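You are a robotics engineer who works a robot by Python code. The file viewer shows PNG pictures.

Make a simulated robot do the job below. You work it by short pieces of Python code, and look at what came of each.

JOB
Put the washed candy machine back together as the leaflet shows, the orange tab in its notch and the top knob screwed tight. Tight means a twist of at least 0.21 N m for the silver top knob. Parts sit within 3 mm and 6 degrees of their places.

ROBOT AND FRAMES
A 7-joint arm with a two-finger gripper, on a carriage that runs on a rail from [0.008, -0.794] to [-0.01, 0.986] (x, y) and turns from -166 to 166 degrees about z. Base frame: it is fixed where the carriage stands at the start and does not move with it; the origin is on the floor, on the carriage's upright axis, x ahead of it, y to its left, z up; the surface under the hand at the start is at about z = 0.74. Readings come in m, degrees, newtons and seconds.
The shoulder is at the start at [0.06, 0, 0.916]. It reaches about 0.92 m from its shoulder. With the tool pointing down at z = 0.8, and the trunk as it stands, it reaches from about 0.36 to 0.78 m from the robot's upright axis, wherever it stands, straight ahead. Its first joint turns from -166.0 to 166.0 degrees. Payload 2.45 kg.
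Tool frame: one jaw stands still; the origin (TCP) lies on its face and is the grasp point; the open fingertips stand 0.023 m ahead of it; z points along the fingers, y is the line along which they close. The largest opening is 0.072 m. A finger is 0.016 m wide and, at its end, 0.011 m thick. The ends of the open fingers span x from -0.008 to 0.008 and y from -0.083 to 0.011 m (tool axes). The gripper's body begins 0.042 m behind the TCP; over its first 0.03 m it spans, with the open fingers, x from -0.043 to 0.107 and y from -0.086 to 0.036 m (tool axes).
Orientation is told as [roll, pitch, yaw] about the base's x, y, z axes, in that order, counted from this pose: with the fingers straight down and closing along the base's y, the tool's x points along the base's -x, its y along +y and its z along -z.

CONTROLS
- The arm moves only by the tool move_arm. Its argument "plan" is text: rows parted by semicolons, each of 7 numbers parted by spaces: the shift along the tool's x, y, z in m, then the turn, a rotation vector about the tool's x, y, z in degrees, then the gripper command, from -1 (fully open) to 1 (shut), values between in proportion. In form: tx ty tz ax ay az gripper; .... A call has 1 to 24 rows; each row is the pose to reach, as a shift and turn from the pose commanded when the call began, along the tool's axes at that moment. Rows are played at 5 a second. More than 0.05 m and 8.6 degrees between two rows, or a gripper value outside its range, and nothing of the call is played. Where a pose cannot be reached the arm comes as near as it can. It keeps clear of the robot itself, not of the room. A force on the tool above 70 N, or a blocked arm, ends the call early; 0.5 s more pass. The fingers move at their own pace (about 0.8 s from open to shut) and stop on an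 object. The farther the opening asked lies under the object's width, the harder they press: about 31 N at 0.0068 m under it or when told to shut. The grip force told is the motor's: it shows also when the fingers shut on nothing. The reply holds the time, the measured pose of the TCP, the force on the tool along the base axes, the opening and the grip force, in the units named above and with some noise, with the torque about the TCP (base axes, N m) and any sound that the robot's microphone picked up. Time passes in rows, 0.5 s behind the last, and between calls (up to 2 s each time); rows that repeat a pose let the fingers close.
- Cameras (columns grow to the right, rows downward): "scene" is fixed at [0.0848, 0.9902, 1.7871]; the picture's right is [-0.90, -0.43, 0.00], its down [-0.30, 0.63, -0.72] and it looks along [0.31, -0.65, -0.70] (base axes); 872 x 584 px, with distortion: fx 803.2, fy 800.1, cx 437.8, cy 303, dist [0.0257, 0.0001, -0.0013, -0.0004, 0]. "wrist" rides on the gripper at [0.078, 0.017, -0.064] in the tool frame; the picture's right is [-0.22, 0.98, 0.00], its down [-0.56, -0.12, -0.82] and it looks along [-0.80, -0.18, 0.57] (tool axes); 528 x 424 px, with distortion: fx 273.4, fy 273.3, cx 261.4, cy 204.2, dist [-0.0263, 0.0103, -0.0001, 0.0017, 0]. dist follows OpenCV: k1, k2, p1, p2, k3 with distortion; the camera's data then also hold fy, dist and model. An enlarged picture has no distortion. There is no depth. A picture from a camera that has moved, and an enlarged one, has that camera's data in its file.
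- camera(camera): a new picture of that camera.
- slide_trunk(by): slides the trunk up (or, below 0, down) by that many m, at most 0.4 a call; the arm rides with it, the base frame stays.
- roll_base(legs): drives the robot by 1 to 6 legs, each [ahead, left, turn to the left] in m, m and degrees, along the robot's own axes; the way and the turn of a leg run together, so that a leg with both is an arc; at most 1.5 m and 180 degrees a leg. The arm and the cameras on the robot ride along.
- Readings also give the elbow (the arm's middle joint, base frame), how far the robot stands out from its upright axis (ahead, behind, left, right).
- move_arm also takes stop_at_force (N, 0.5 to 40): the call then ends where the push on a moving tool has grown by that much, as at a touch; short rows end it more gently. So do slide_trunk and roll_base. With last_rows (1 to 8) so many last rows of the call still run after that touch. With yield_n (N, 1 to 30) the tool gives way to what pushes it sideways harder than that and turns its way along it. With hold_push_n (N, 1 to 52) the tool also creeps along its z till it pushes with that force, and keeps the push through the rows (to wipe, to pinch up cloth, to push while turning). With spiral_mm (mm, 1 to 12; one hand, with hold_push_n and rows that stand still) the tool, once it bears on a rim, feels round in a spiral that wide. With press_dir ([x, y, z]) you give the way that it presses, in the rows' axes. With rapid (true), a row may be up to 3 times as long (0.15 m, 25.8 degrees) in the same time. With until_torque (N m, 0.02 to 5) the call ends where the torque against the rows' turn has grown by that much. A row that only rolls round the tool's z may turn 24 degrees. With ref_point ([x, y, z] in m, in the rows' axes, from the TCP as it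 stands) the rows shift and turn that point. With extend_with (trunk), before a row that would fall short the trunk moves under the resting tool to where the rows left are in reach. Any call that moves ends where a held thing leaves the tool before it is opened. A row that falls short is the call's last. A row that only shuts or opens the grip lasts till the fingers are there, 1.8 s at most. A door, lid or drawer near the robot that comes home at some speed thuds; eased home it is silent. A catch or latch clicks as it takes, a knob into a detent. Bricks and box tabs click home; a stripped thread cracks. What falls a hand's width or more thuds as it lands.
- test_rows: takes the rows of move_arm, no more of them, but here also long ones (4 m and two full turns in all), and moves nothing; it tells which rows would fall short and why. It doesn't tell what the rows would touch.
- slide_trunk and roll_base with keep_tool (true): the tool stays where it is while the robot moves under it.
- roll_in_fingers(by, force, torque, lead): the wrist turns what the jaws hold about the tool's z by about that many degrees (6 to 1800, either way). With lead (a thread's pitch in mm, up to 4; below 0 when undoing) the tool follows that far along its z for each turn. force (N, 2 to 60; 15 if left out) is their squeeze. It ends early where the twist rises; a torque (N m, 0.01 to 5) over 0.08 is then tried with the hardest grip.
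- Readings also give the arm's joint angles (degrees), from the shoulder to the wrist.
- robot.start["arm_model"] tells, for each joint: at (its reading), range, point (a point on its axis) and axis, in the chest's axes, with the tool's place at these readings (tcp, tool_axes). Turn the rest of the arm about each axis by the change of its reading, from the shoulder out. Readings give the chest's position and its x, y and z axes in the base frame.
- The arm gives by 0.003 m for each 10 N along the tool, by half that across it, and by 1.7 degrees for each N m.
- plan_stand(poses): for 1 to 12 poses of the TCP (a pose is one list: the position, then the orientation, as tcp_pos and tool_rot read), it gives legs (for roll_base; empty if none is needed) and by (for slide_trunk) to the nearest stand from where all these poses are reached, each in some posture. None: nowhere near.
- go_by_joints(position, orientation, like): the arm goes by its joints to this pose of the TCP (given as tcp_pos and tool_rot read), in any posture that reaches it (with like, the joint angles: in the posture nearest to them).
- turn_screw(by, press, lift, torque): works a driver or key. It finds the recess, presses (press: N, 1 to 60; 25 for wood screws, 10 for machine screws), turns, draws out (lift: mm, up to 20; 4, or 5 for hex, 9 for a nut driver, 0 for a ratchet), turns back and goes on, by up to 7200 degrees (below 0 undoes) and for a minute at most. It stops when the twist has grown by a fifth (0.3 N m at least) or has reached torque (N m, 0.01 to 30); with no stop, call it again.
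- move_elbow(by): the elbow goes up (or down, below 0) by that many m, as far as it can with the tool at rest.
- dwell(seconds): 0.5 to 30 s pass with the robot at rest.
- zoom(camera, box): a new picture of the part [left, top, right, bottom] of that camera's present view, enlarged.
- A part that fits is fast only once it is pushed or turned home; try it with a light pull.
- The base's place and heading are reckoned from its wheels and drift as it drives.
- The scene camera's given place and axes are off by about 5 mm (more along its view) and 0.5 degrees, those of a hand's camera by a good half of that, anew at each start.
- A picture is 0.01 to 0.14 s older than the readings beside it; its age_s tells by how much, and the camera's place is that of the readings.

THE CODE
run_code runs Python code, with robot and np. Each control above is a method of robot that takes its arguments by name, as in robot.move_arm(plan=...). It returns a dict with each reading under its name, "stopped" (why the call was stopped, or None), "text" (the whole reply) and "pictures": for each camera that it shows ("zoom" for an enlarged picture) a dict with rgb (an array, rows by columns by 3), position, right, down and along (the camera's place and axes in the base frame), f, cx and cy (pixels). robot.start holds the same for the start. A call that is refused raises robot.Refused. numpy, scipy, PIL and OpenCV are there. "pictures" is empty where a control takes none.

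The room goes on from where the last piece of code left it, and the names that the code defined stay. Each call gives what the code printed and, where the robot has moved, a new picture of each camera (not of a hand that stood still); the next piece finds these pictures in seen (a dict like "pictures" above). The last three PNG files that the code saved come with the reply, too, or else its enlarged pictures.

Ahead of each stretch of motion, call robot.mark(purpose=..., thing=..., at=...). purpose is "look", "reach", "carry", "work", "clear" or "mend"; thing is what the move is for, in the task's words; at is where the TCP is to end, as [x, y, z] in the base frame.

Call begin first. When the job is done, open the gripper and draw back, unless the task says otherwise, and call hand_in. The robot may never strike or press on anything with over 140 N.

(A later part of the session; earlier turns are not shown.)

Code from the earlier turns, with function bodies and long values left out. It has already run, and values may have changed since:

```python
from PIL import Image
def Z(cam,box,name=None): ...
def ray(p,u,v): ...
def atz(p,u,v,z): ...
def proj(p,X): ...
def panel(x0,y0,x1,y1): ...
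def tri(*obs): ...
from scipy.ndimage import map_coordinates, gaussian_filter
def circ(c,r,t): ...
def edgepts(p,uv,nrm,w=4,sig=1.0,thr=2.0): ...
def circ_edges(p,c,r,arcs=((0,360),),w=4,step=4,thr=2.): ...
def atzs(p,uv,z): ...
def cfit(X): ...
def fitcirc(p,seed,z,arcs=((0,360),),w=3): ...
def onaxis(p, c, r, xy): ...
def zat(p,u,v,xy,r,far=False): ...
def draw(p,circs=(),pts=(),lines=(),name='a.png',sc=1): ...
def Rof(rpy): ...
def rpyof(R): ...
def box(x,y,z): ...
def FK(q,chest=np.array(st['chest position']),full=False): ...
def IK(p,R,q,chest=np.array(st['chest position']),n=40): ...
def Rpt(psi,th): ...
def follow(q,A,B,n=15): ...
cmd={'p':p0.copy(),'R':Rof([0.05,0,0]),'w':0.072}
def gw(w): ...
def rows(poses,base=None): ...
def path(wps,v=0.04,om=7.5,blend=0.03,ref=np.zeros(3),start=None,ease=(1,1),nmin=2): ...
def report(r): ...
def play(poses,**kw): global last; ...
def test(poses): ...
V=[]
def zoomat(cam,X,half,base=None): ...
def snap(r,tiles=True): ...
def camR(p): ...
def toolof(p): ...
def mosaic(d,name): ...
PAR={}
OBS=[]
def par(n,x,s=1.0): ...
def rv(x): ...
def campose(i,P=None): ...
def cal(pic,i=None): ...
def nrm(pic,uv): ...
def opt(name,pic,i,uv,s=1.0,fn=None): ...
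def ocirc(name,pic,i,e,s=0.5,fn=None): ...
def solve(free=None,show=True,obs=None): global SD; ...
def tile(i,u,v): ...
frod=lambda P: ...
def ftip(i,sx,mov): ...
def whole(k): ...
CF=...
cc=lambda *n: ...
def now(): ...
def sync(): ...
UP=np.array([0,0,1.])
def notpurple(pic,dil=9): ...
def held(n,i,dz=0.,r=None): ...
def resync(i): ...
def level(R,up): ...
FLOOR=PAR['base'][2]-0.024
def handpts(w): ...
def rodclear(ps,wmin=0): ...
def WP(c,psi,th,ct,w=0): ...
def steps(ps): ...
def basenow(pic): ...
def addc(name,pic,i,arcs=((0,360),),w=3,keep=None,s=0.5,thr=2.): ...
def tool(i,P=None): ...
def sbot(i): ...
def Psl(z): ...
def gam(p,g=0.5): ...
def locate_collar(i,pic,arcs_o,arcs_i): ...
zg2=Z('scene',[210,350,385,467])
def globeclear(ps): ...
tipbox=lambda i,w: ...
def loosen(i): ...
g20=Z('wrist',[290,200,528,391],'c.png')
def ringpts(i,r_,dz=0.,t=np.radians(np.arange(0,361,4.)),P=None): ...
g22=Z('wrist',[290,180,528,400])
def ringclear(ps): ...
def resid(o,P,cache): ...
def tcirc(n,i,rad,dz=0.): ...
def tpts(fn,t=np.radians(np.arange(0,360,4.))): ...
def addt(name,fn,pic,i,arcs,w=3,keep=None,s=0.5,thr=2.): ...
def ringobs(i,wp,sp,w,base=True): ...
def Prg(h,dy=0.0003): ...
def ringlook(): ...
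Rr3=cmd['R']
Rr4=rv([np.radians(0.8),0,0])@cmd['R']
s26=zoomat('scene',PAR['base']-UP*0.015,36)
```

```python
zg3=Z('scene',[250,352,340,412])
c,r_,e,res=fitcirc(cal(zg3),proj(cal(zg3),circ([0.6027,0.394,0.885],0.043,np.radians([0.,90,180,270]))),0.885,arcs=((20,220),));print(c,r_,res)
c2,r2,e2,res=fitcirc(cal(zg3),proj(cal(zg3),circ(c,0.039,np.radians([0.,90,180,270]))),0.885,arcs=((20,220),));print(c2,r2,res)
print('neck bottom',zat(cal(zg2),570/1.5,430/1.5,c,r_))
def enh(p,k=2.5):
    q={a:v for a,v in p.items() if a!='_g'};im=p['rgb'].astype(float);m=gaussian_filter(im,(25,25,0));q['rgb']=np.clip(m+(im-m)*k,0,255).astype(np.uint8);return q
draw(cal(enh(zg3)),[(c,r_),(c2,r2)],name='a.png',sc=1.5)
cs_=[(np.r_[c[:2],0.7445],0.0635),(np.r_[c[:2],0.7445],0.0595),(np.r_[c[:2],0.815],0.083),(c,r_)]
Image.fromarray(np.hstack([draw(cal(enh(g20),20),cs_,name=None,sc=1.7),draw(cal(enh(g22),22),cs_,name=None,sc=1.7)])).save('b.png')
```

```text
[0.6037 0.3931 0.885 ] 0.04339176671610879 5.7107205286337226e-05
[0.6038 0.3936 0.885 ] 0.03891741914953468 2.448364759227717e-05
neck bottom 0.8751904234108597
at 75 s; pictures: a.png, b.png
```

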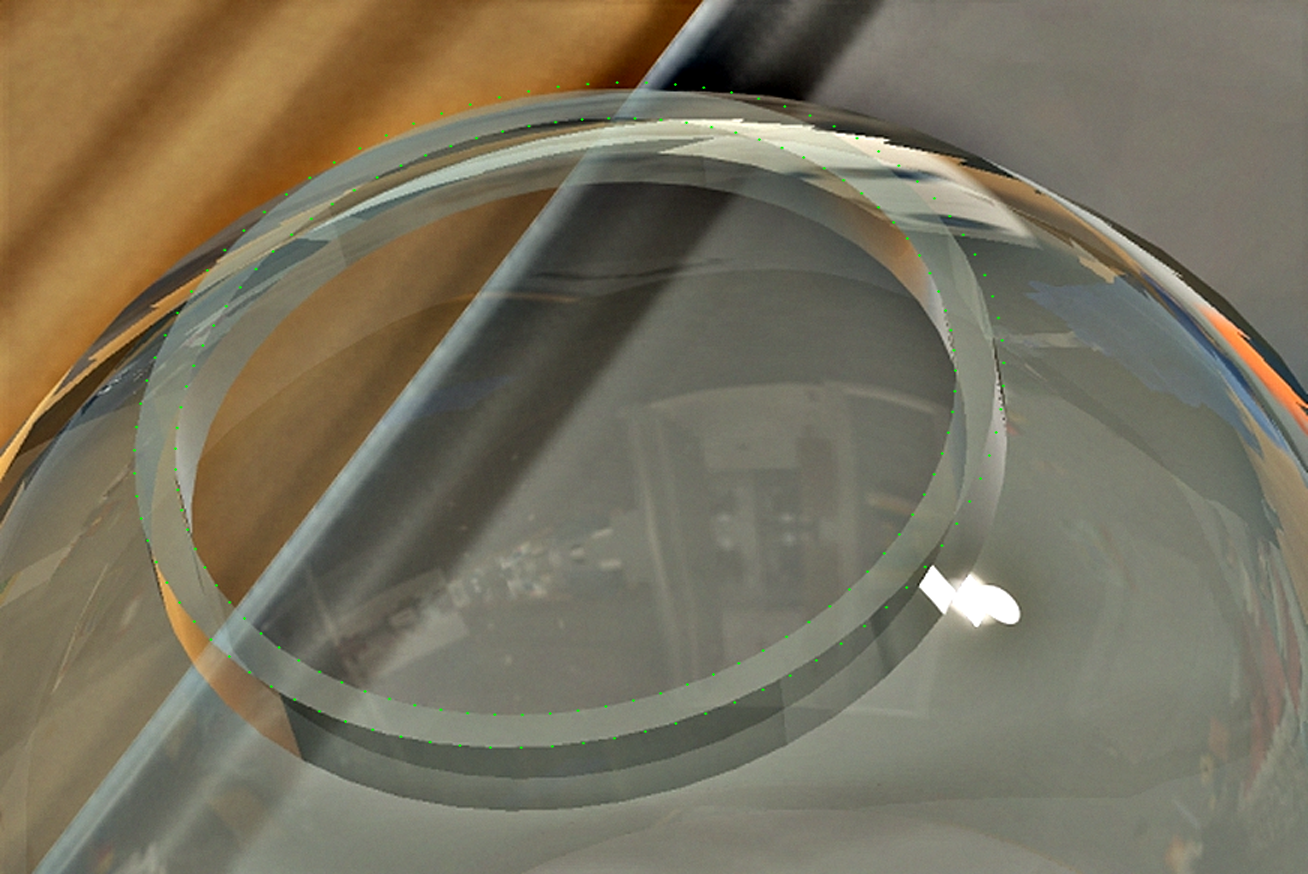

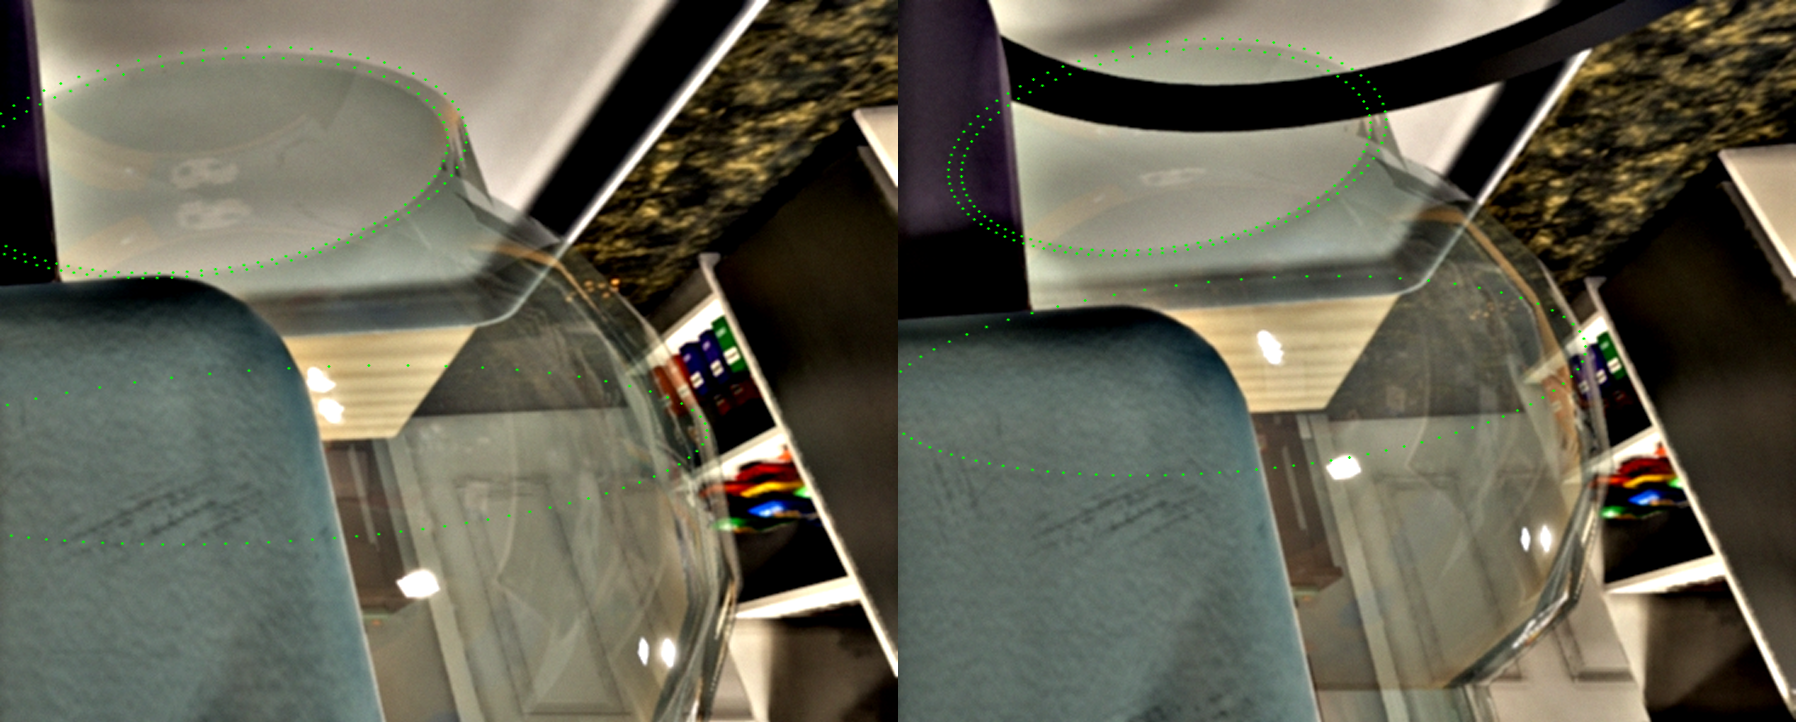

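```python
par('gl',[0.6038,0.3936,0.885]);par('gd',[0.043,0.039],0.0005)
Rg=Rpt(180,0);gG=np.array([0,0.0382,0.0233-0.009])
GG=PAR['gl']-Rg@gG
pc=cmd['p'].copy()
ps=path([(pc+[0,-0.012,0.05],Rg,0.02),(pc+[-0.01,-0.008,0.195],Rg,0.02),(np.array([0.57,0.0,1.085]),Rg,0.02),(GG+[0,0.0,0.08],Rg,0.02),(GG+[0,0.005,0.028],Rg,0.02)],v=0.045,blend=0.035)
print(steps(ps),rodclear(ps))
PG=np.r_[PAR['base'][:2],0.985]-Rg@gG
test(ps);test([(GG,Rg,0),(GG+UP*0.1,Rg,0),(np.array([.57,.05,1.195]),Rg,0),(PG+UP*0.195,Rg,0),(PG,Rg,0)])
assert rodclear(ps)[1:].min()>5
robot.mark(purpose='reach',thing='clear globe',at=list(GG))
r=play(ps);d=snap(r);ig=len(V)-1;loosen(ig)
CF['go']=lambda P:np.r_[P['gl'],P['gd'][0]];CF['gi']=lambda P:np.r_[P['gl'],P['gd'][1]]
wg=Z('wrist',[180,0,528,280]);sg=Z('scene',[250,342,340,402])
draw(cal(enh(wg,2),ig),cc('go','gi'),name='a.png',sc=2);draw(cal(enh(sg,2)),cc('go','gi'),lines=tipbox(ig,0.0215),name='b.png',sc=1.5);
```

```text
(20, np.float64(0.04295157714755665), np.float64(1.2926660442408044)) [  5.  24.  26.  47.  49.  44.  37.  39.  66. 100. 116. 142. 175. 211. 249. 289. 329. 360. 369. 371.]
every row is in reach
every row is in reach
t 79.7 stop None | tcp [0.6063, 0.3609, 0.9264] [-0.1, -0.2, -0.2] | F [-0.5, 0.4, 0.6] T [-0.01, 0.0, 0.01] | w 0.0205 0.0 | q [-26.9, 49.5, 15.0, 56.3, -38.4, 89.9, 13.5]
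    {"joints allow a turn about the tool's z of": [240.0, -190.0]}
    meas-cmd mm [ 2.5  0.5 -0.9] deg [-0.1 -0.2 -0.2]
view 26 cam in tool [ 0.078   0.017  -0.0652] in cmd [ 0.0757  0.0179 -0.064 ]
at 80 s; pictures: scene, wrist, a.png, b.png
```

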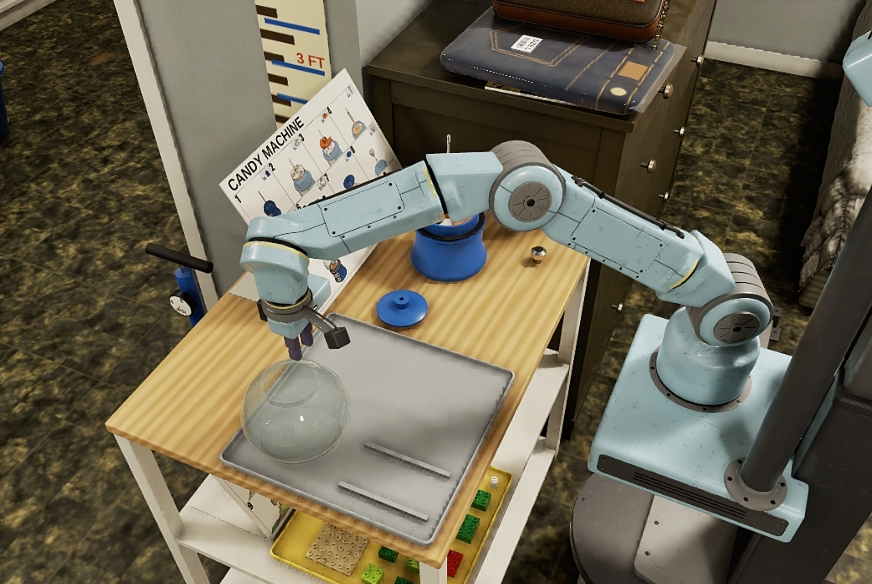

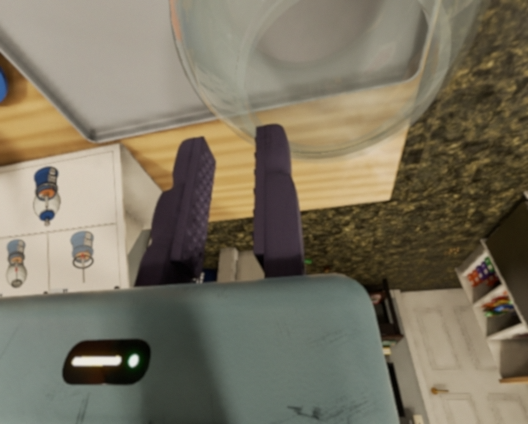

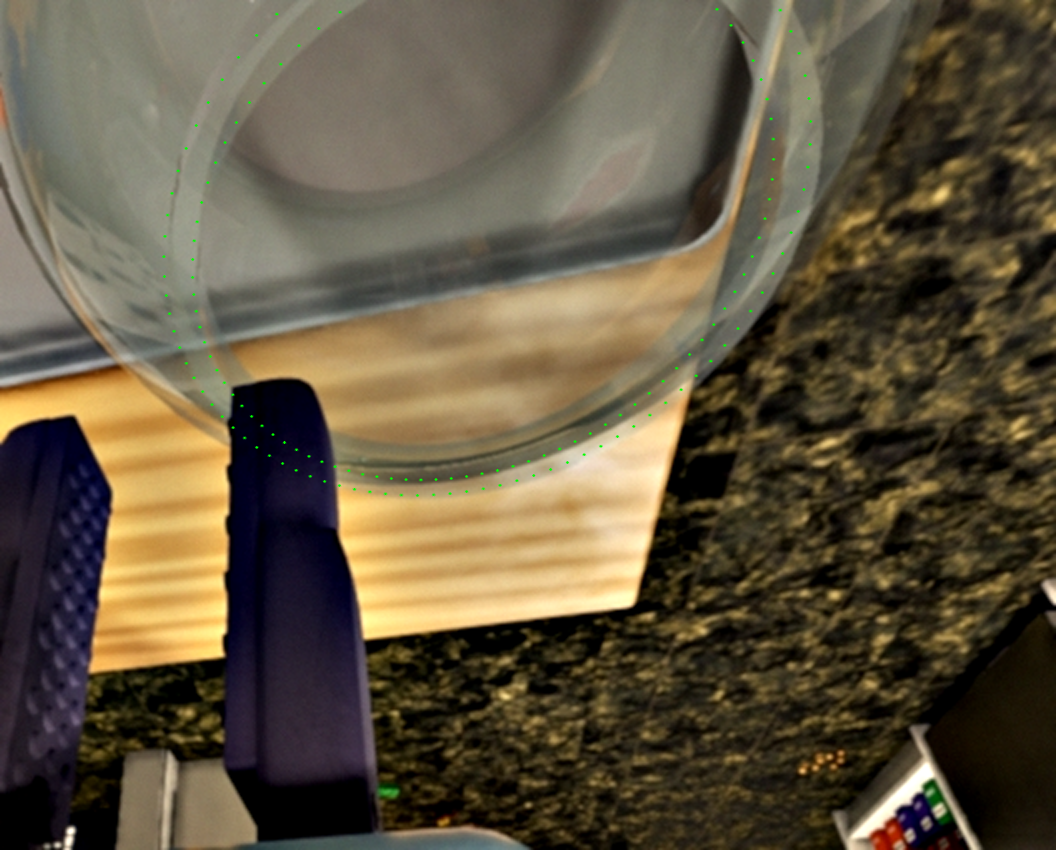

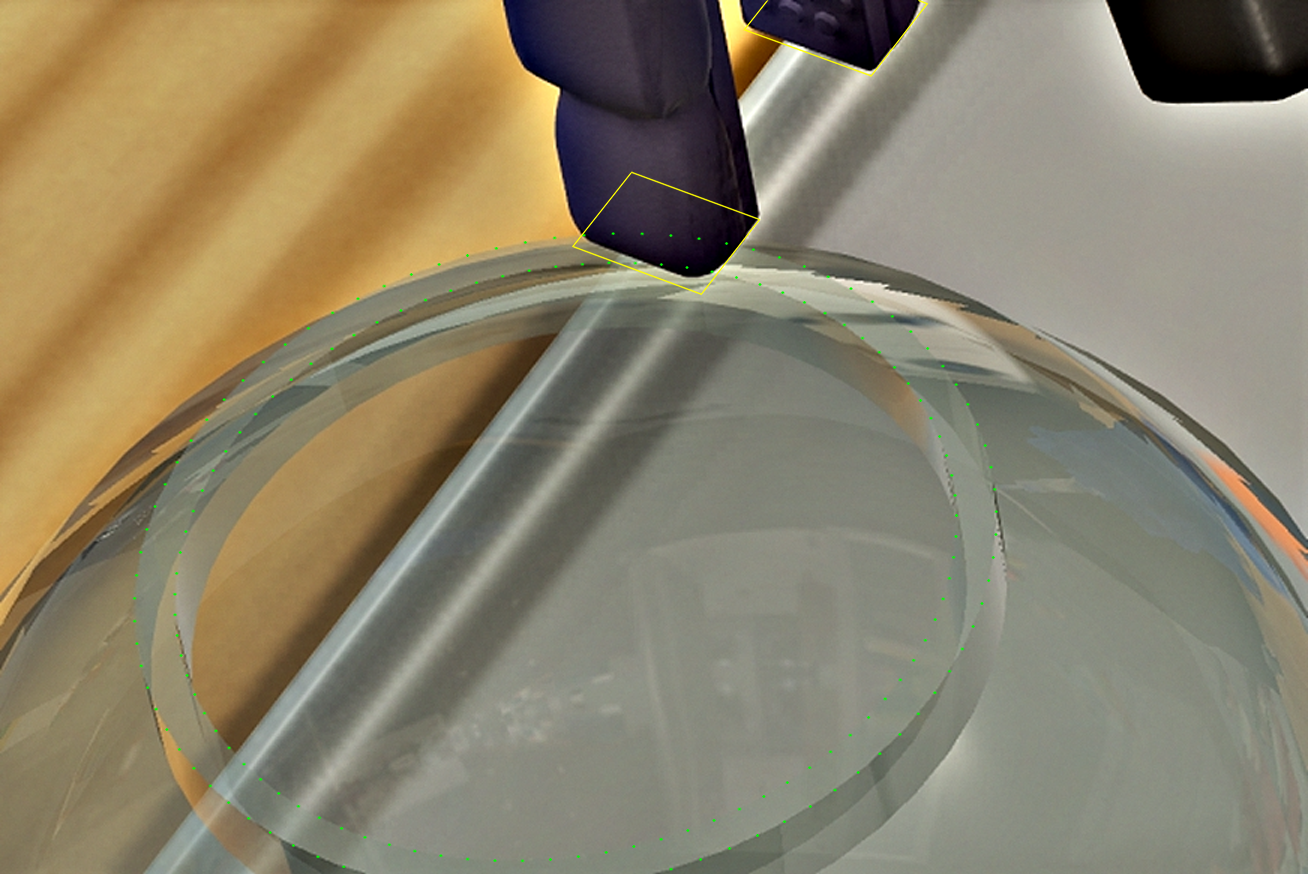

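```python
n1=len(OBS)
addc('go',zg3,None,((20,220),));addc('gi',zg3,None,((20,220),))
opt('tipS',sg,None,(870/1.5-.17,71/1.5-.17),2,ftip(ig,1,1));opt('tipS',sg,None,(759/1.5-.17,215/1.5-.17),2,ftip(ig,1,0));opt('tipS',sg,None,(745/1.5-.17,25/1.5-.17),2,ftip(ig,-1,1))
n2=len(OBS)
ocirc('go',wg,ig,np.array([(306,0),(230,70),(184,150),(170,240),(420,496),(540,477),(650,420),(770,300),(822,130),(797,10)])/2-.25,1.5)
solve(free=['gl','gd','v%d'%ig],obs=OBS[n1:]);del OBS[n2:]
E=addc('go',wg,ig,((-10,150),(215,310)),w=3,thr=1)+addc('gi',wg,ig,((215,290),),w=3,thr=1)
solve(free=['gl','gd','v%d'%ig],obs=OBS[n1:]);resync(ig)
draw(cal(enh(wg,2),ig),cc('go','gi')+[(np.r_[PAR['gl'][:2],0.7445],0.058)],E,name='c.png',sc=2)
assert np.linalg.norm(PAR['gl']-[0.6038,0.3936,0.885])<0.003
GG=PAR['gl']-Rg@gG
r=play(path([(GG+[0,0.002,0.0005],Rg,0.016)],v=0.012),stop_at_force=6);d=snap(r,False);ig2=len(V)-1;loosen(ig2)
wg2=Z('wrist',[180,0,528,280]);sg2=Z('scene',[250,348,340,408]);n2=len(OBS)
E=addc('go',wg2,ig2,((-10,170),(200,290)),w=5,thr=1,keep=notpurple(wg2,5))+addc('gi',wg2,ig2,((170,250),),w=5,thr=1,keep=notpurple(wg2,5))
solve(free=['v%d'%ig2],obs=OBS[n2:]);print((tool(ig2)[0]-GG)*1e3)
draw(cal(enh(wg2,2),ig2),cc('go','gi'),E,name='a.png',sc=2);draw(cal(enh(sg2,2)),cc('go','gi'),lines=tipbox(ig2,r['width']+0.001),name='b.png',sc=1.5);
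```

```text
cost 7.6
gl [603.11 394.42 886.21] +- [0.57 0.64 0.98]
gd [42.89 38.86] +- [0.07 0.06]
v26 [-0.05 -0.02 -0.19  0.01 -0.02  0.04] +- [0.52 0.65 0.87 0.99 0.99 0.99]
[('tipS', None, 1.4), ('go', 26, 1.6)]
cost 16.9
gl [603.14 394.38 886.17] +- [0.55 0.63 0.96]
gd [42.91 38.89] +- [0.06 0.06]
v26 [-0.2   0.09 -0.32 -0.03 -0.19  0.22] +- [0.49 0.64 0.86 0.98 0.97 0.97]
[('tipS', None, 1.2), ('tipS', None, 2.1)]
t 81.2 stop None | tcp [0.6005, 0.358, 0.9003] [-0.1, -0.2, -0.2] | F [-0.2, 0.7, -0.5] T [0.0, 0.01, 0.02] | w 0.0172 0.1 | q [-25.3, 49.7, 17.7, 61.1, -38.6, 84.4, 17.5]
    {"joints allow a turn about the tool's z of": [240.0, -200.0]}
    meas-cmd mm [-2.64 -0.18 -0.67] deg [-0.1 -0.2 -0.2]
view 27 cam in tool [ 0.078   0.0172 -0.0645] in cmd [ 0.0808  0.0174 -0.0635]
cost 28.8
v27 [ 0.39  0.2   0.08  0.16 -0.06 -0.01] +- [0.08 0.07 0.15 0.97 0.95 1.  ]
[('go', 27, 1.4), ('gi', 27, 1.3)]
[-2.2989  1.7862 -0.0017]
at 81 s; pictures: scene, wrist, c.png, a.png, b.png
```

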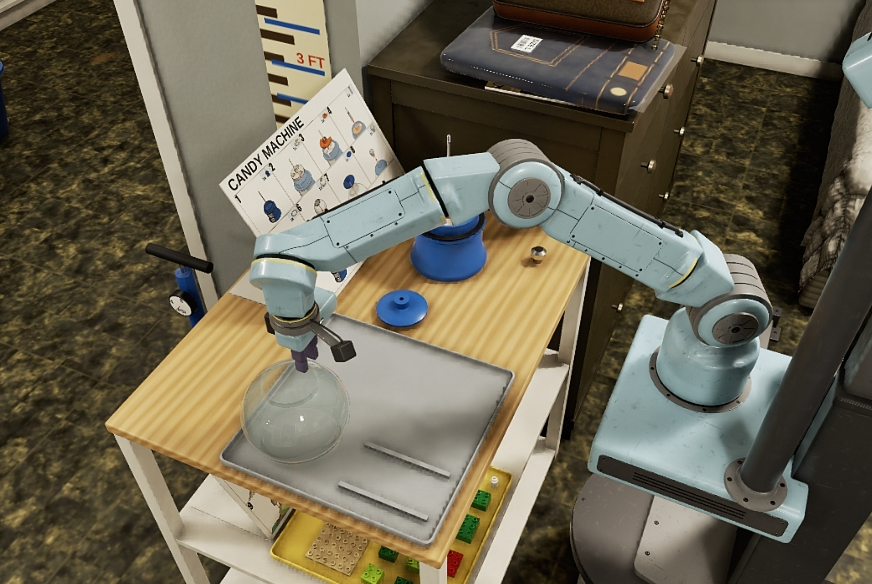

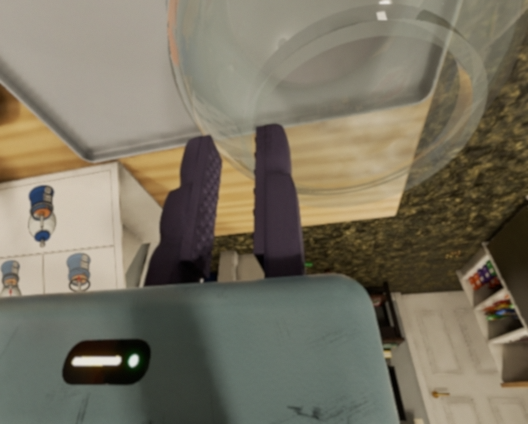

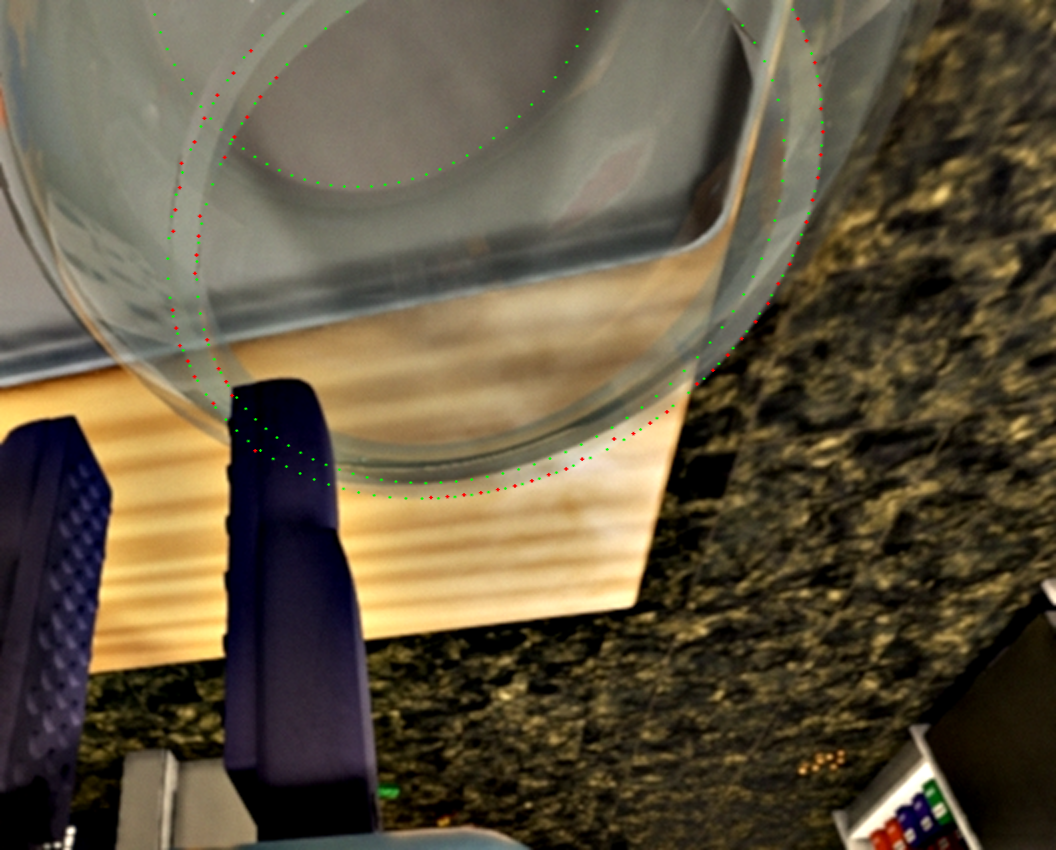

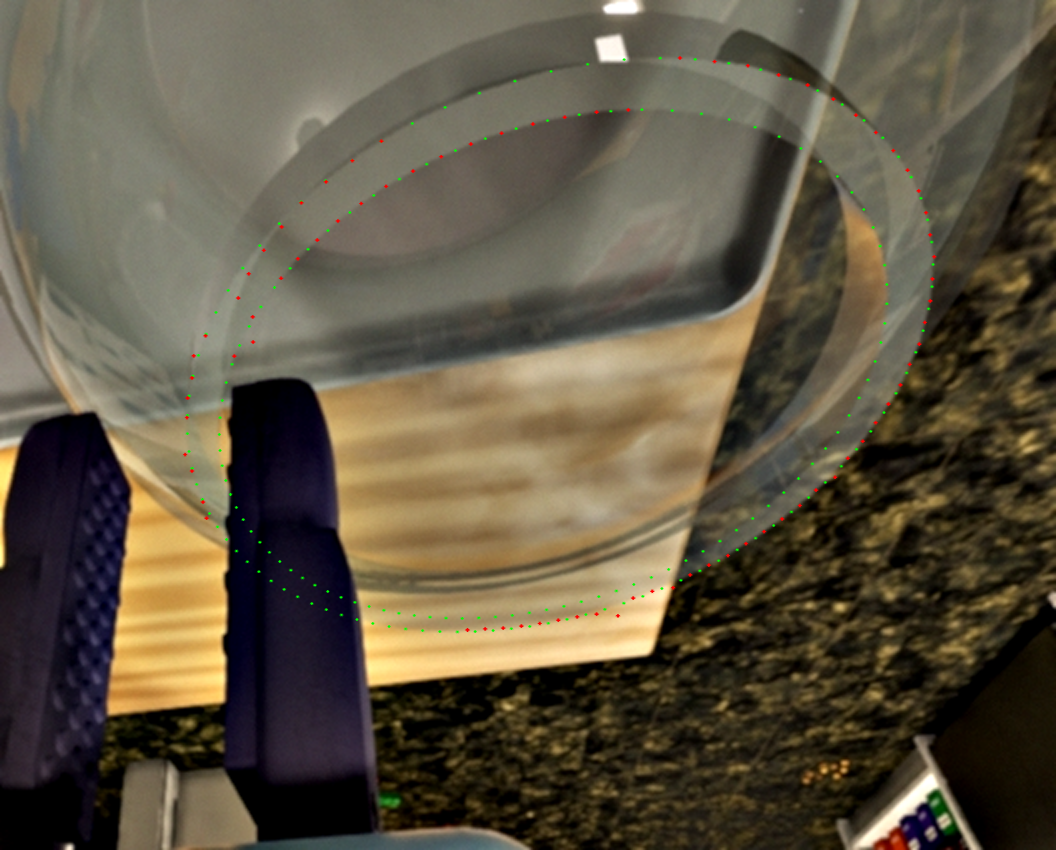

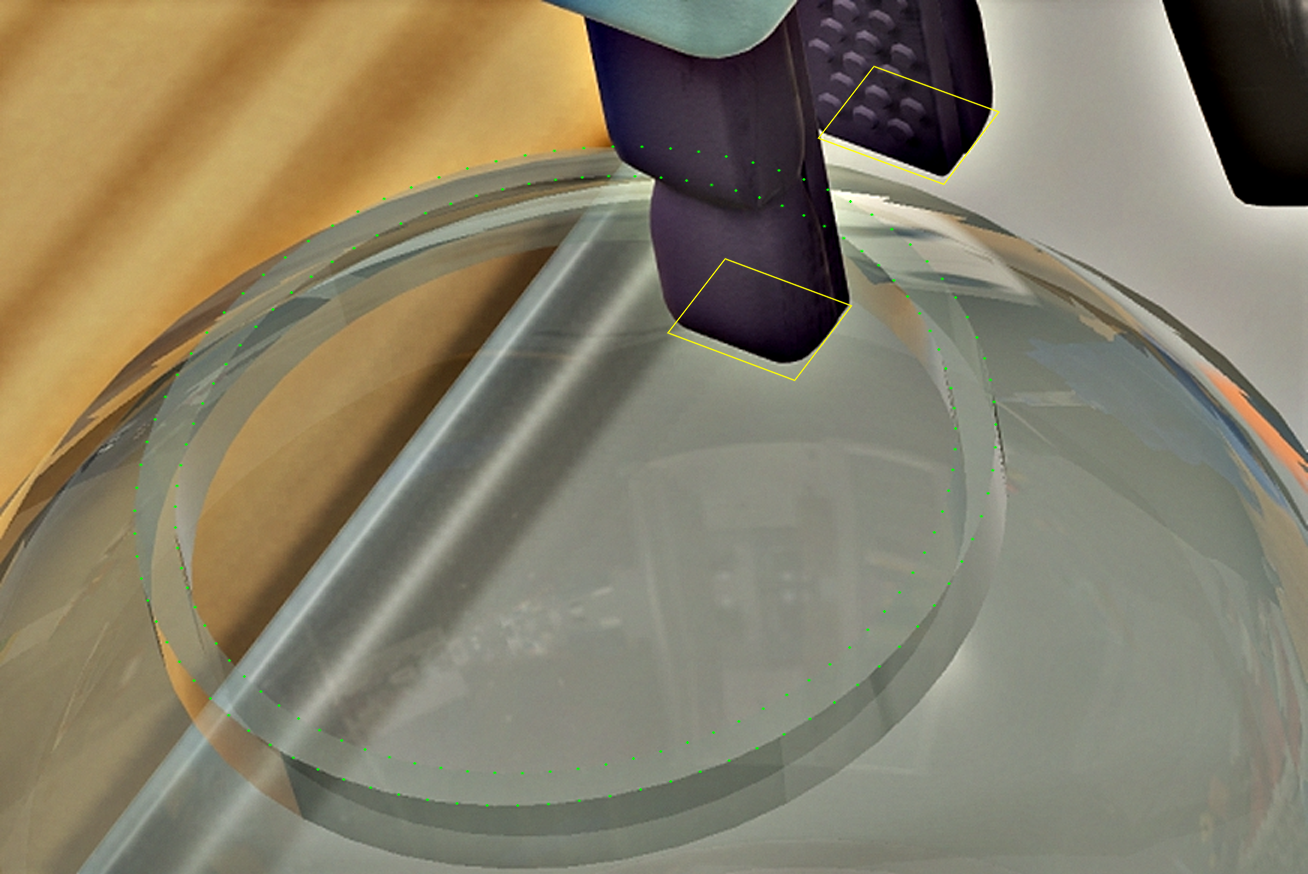

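```python
resync(ig2)
gp=GG+[-0.0002,0.0002,0]
r=play([(gp,Rg,0.011),(gp,Rg,0.0)])
wg3=Z('wrist',[180,0,528,280])
assert 0.001<r['width']<0.008
robot.mark(purpose='carry',thing='clear globe',at=list(PG))
r=play([(gp+UP*h,Rg,0) for h in (0.002,0.006,0.012,0.018,0.022)]);d=snap(r,False);ig3=len(V)-1;loosen(ig3)
par('hgl',[0,0.0384,0.0143,0,0],[.002,.001,.001,.1,.1])
wg4=Z('wrist',[180,0,528,280]);sg4=Z('scene',[205,335,390,459])
L=[tpts(tcirc('hgl',ig3,0.0429))]
draw(cal(enh(wg3,2),ig3),pts=proj(cal(wg3,ig3),L[0]),name='c.png');draw(cal(enh(wg4,2),ig3),pts=proj(cal(wg4,ig3),L[0]),name='a.png',sc=2)
draw(cal(enh(sg4,2)),pts=proj(cal(sg4),np.vstack([L[0],tpts(tcirc('hgl',ig3,0.062,-0.1417))])),name='b.png',sc=1.5);
```

```text
t 81.9 stop None | tcp [0.6036, 0.3557, 0.8998] [0.1, 0.6, 0.3] | F [0.5, -0.6, 0.3] T [-0.04, 0.03, -0.01] | w 0.0048 29.6 | q [-25.0, 50.1, 17.8, 60.2, -38.6, 85.4, 16.0]
    {"joints allow a turn about the tool's z of": [240.0, -200.0]}
    meas-cmd mm [ 0.66 -0.68 -0.67] deg [0.1 0.6 0.3]
t 83.2 stop None | tcp [0.6024, 0.3549, 0.9238] [0.1, 0.5, 0.3] | F [-0.2, -0.9, -3.1] T [-0.16, -0.02, 0.01] | w 0.0048 29.7 | q [-25.5, 49.2, 17.3, 57.9, -39.5, 89.5, 13.8]
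    {"joints allow a turn about the tool's z of": [240.0, -190.0]}
    meas-cmd mm [-0.54 -1.48  1.33] deg [0.1 0.5 0.3]
view 28 cam in tool [ 0.0779  0.0173 -0.0635] in cmd [ 0.0779  0.0153 -0.0655]
at 83 s; pictures: scene, wrist, c.png, a.png, b.png
```

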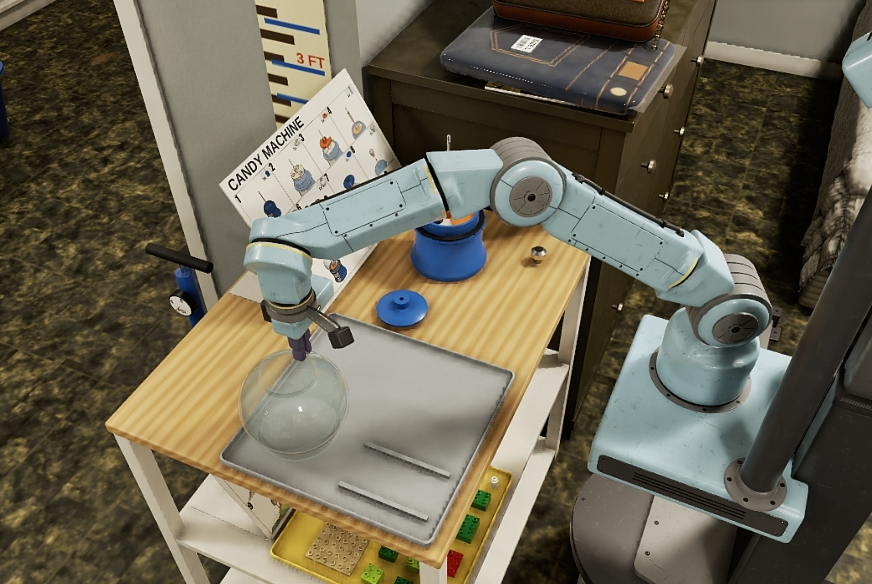

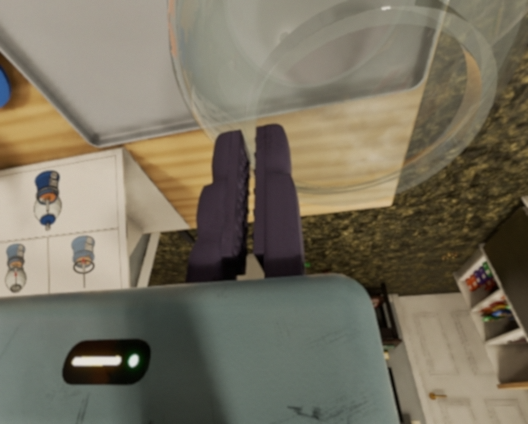

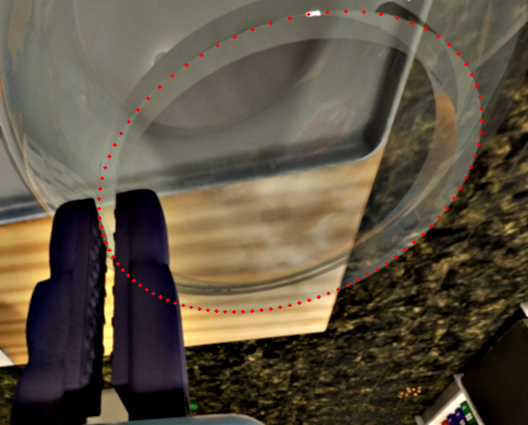

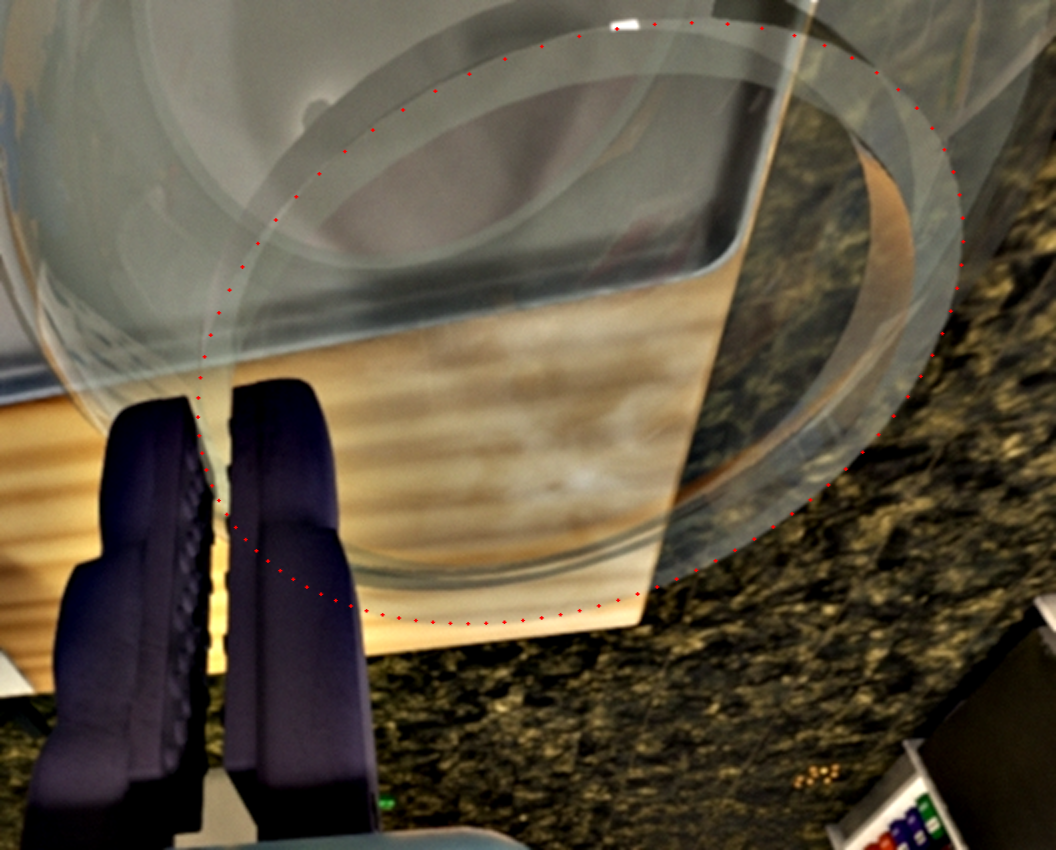

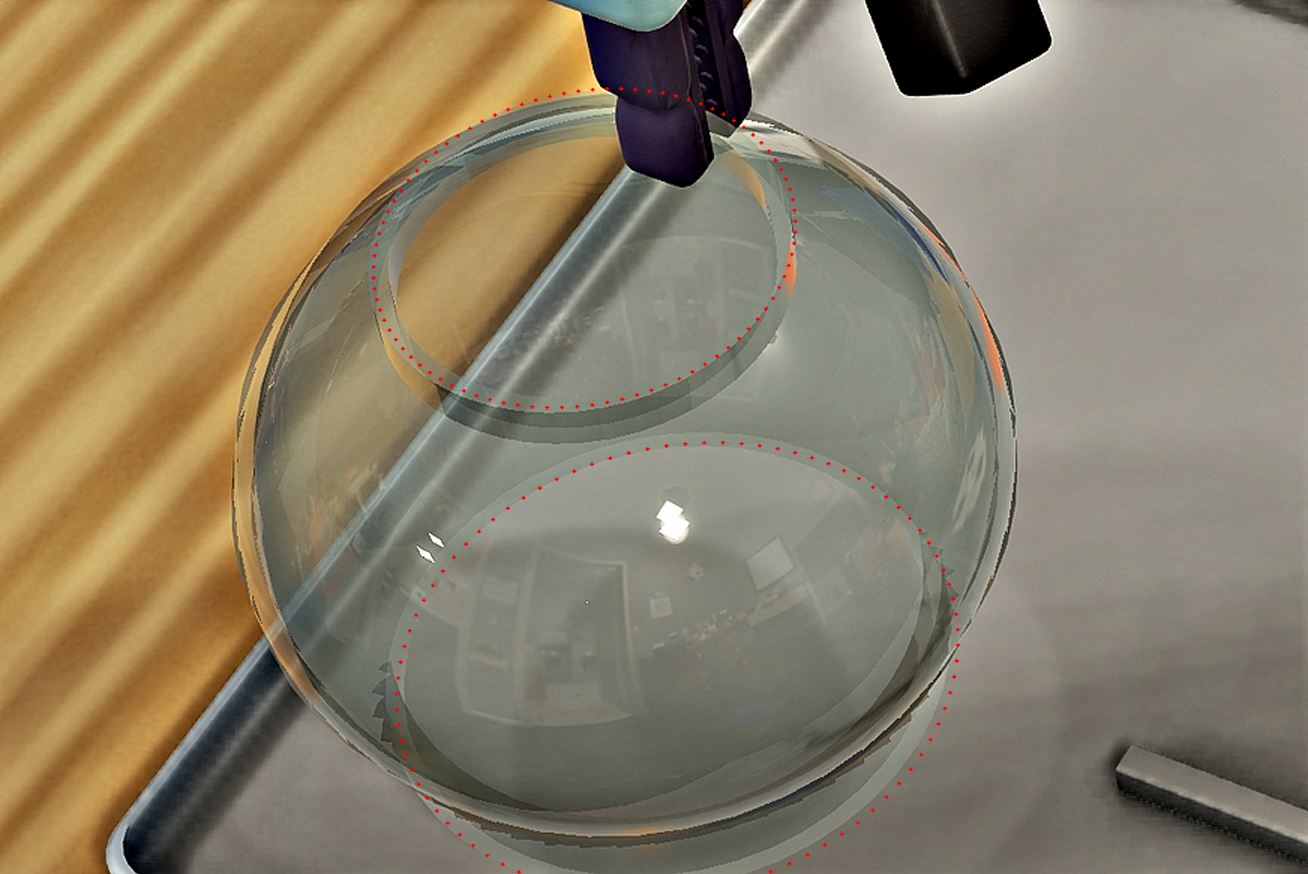

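```python
par('gb',[0.0585,0.0625,0.1417],[0.001,0.001,0.0007])
def gfn(n,i): return dict(no=tcirc(n,i,0.0429),ni=tcirc(n,i,0.0389),bi=tcirc(n,i,lambda P:P['gb'][0],lambda P:-P['gb'][2]),bo=tcirc(n,i,lambda P:P['gb'][1],lambda P:-P['gb'][2]))
def manual_t(name,fn,pic,i,e,s=1.5): e=np.array(e,float);OBS.append(dict(k='t',n=name,i=i,d=nrm(pic,e),s=s/pic['f'],fn=fn,f=pic['f']))
F=gfn('hgl',ig3);n1=len(OBS)
sg5=Z('scene',[205,345,390,469]);wb4=Z('wrist',[210,0,420,169])
addt('no',F['no'],wg4,ig3,((-10,230),),3,notpurple(wg4,5),thr=1);addt('ni',F['ni'],wg4,ig3,((130,230),),4,thr=1)
addt('no',F['no'],sg5,None,((30,200),),5,thr=1)
n2=len(OBS)
manual_t('bo',F['bo'],wg4,ig3,np.array([(131,10),(150,100),(200,188),(370,267),(450,257),(580,185)])/2-.25)
manual_t('bo',F['bo'],sg4,None,np.array([(700,432),(560,457),(850,459),(900,795),(420,575)])/1.5-.17)
solve(free=['hgl','gb','v%d'%ig3],obs=OBS[n1:]);del OBS[n2:]
PAR['gb'][0]=PAR['gb'][1]-0.004
Ew=addt('bo',F['bo'],wb4,ig3,((-110,60),),4,thr=.7)+addt('bi',F['bi'],wb4,ig3,((-110,60),),4,thr=.7)
Es=addt('bo',F['bo'],sg5,None,((90,185),(250,380)),3,thr=.7)+addt('bi',F['bi'],sg5,None,((100,180),(250,380)),3,thr=.7)
solve(free=['hgl','gb','v%d'%ig3],obs=OBS[n1:])
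draw(cal(enh(wb4,3),ig3),pts=Ew,name='a.png',sc=2);draw(cal(enh(sg5,2)),pts=Es,name='b.png',sc=1.5)
print(F['bi'](PAR))
```

```text
cost 33.6
hgl [ 0.16 38.33 14.26  3.92 -7.81] +- [0.09 0.1  0.18 2.16 2.2 ]
gb [ 58.5   64.43 141.4 ] +- [1.   0.32 0.56]
v28 [ 0.46  0.97 -0.42 -0.83  0.12 -0.01] +- [0.51 0.58 0.9  0.96 0.96 1.  ]
[('no', None, 1.3), ('bo', 28, 1.6), ('bo', None, 2.3)]
cost 67.5
hgl [  0.02  38.49  14.52   4.92 -10.37] +- [0.07 0.08 0.13 0.74 1.23]
gb [ 60.23  64.24 143.03] +- [0.09 0.1  0.33]
v28 [-0.01  1.24  0.78 -2.41 -1.83  0.01] +- [0.49 0.57 0.86 0.79 0.68 1.  ]
[('no', None, 1.4), ('bo', None, 1.2)]
(array([0.6029, 0.393 , 0.7662]), array([[ 1.    , -0.0054, -0.0042],
       [ 0.0054,  0.9999,  0.0088],
       [ 0.0041, -0.0088,  1.    ]]), np.float64(0.06022723822142192))
at 83 s; pictures: a.png, b.png
```

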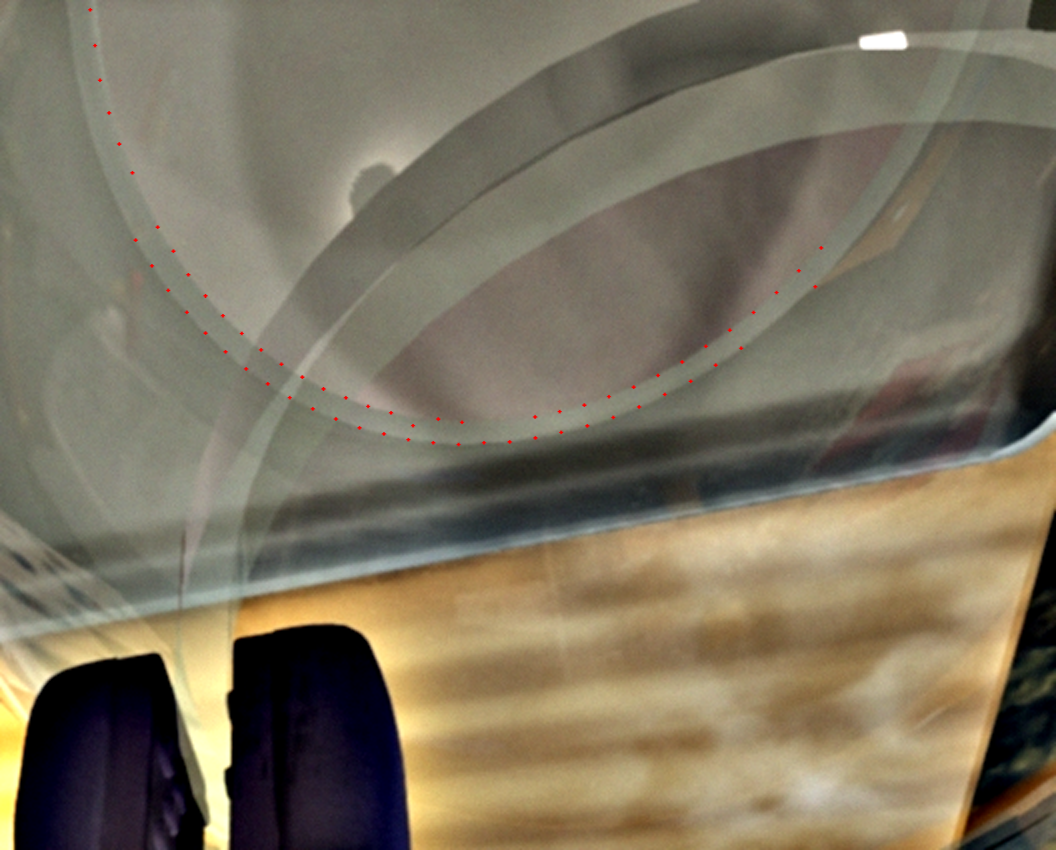

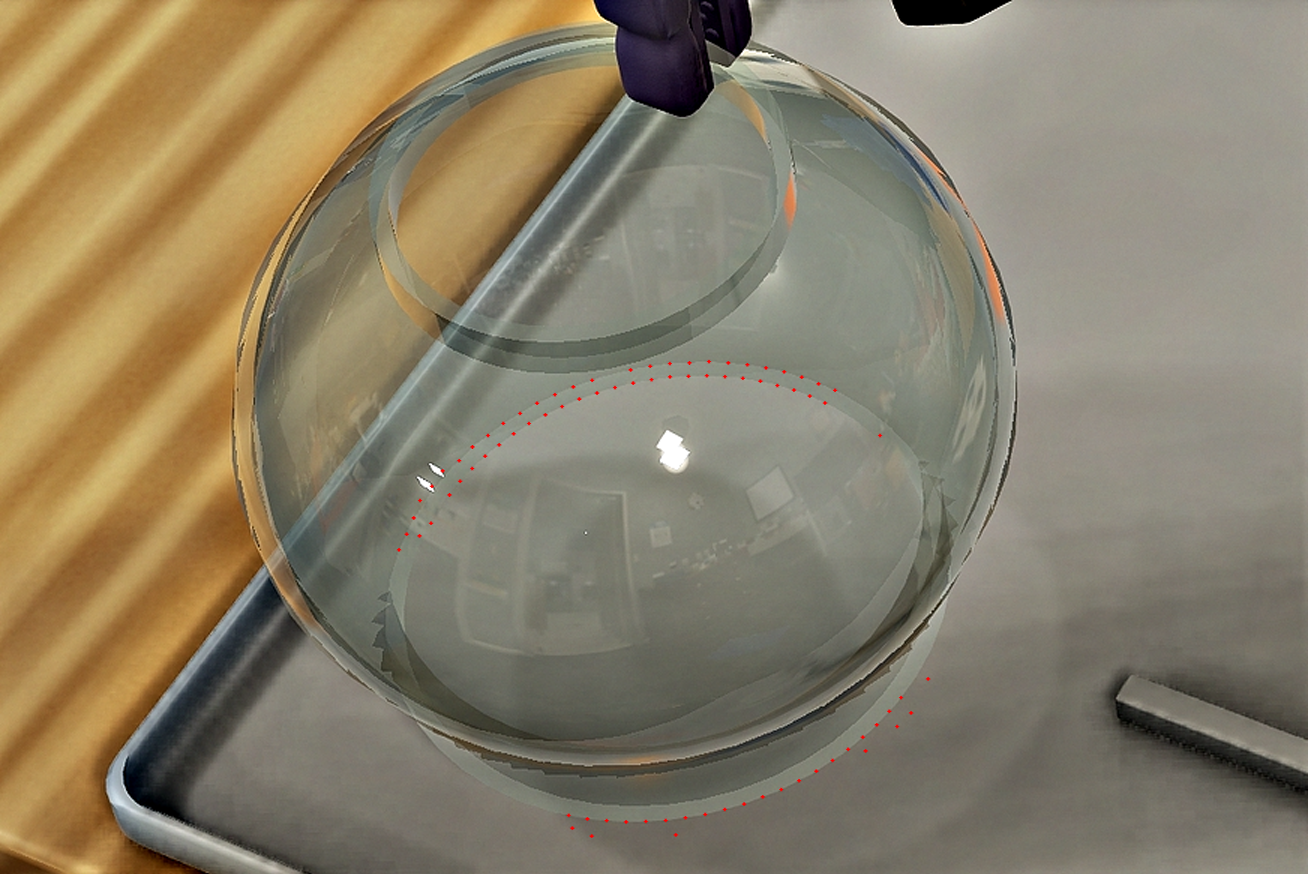

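```python
del OBS[n2:]
par('gb',[0.058,0.062,0.1417],[0.0005,0.0005,0.0005])
manual_t('bo',F['bo'],wg4,ig3,np.array([(200,188),(370,267),(450,257),(580,185)])/2-.25)
manual_t('bo',F['bo'],sg5,None,np.array([(700,361),(560,391),(835,390),(640,821),(800,778),(900,698),(480,779)])/1.5-.17)
solve(free=['hgl','gb','v%d'%ig3],obs=OBS[n1:]);del OBS[n2:]
PAR['gb'][0]=PAR['gb'][1]-0.004
Ew=addt('bo',F['bo'],wb4,ig3,((-110,60),),4,thr=.7)+addt('bi',F['bi'],wb4,ig3,((-110,60),),4,thr=.7)
Es=addt('bo',F['bo'],sg5,None,((90,185),(250,380)),3,thr=.9)+addt('bi',F['bi'],sg5,None,((100,180),(250,380)),3,thr=.9)
solve(free=['hgl','gb','v%d'%ig3],obs=OBS[n1:])
draw(cal(enh(wb4,3),ig3),pts=Ew,lines=[tpts(F['bo'])],name='a.png',sc=1.5);draw(cal(enh(sg5,2)),pts=Es,lines=[tpts(F['bo'])],name='b.png',sc=1.5)
print(F['bi'](PAR))
```

```text
cost 30.3
hgl [  0.13  38.34  14.17   9.21 -13.36] +- [0.1  0.11 0.2  2.07 2.12]
gb [ 58.    62.26 140.86] +- [0.5  0.2  0.42]
v28 [ 0.77  0.65 -0.77 -0.55 -0.1  -0.02] +- [0.51 0.58 0.9  0.97 0.97 1.  ]
[('no', None, 1.3), ('bo', 28, 2.0)]
cost 43.9
hgl [  0.19  38.28  14.1    7.59 -11.2 ] +- [0.07 0.08 0.13 0.64 1.04]
gb [ 58.37  62.37 140.32] +- [0.08 0.08 0.26]
v28 [ 1.07  0.51 -1.29 -0.35 -0.66 -0.02] +- [0.48 0.56 0.84 0.78 0.69 1.  ]
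[('no', None, 1.3)]
(array([0.6038, 0.3921, 0.7673]), array([[ 1.    , -0.0054, -0.0038],
       [ 0.0054,  0.9999,  0.0094],
       [ 0.0038, -0.0094,  0.9999]]), np.float64(0.05836919950738006))
at 83 s; pictures: a.png, b.png
```

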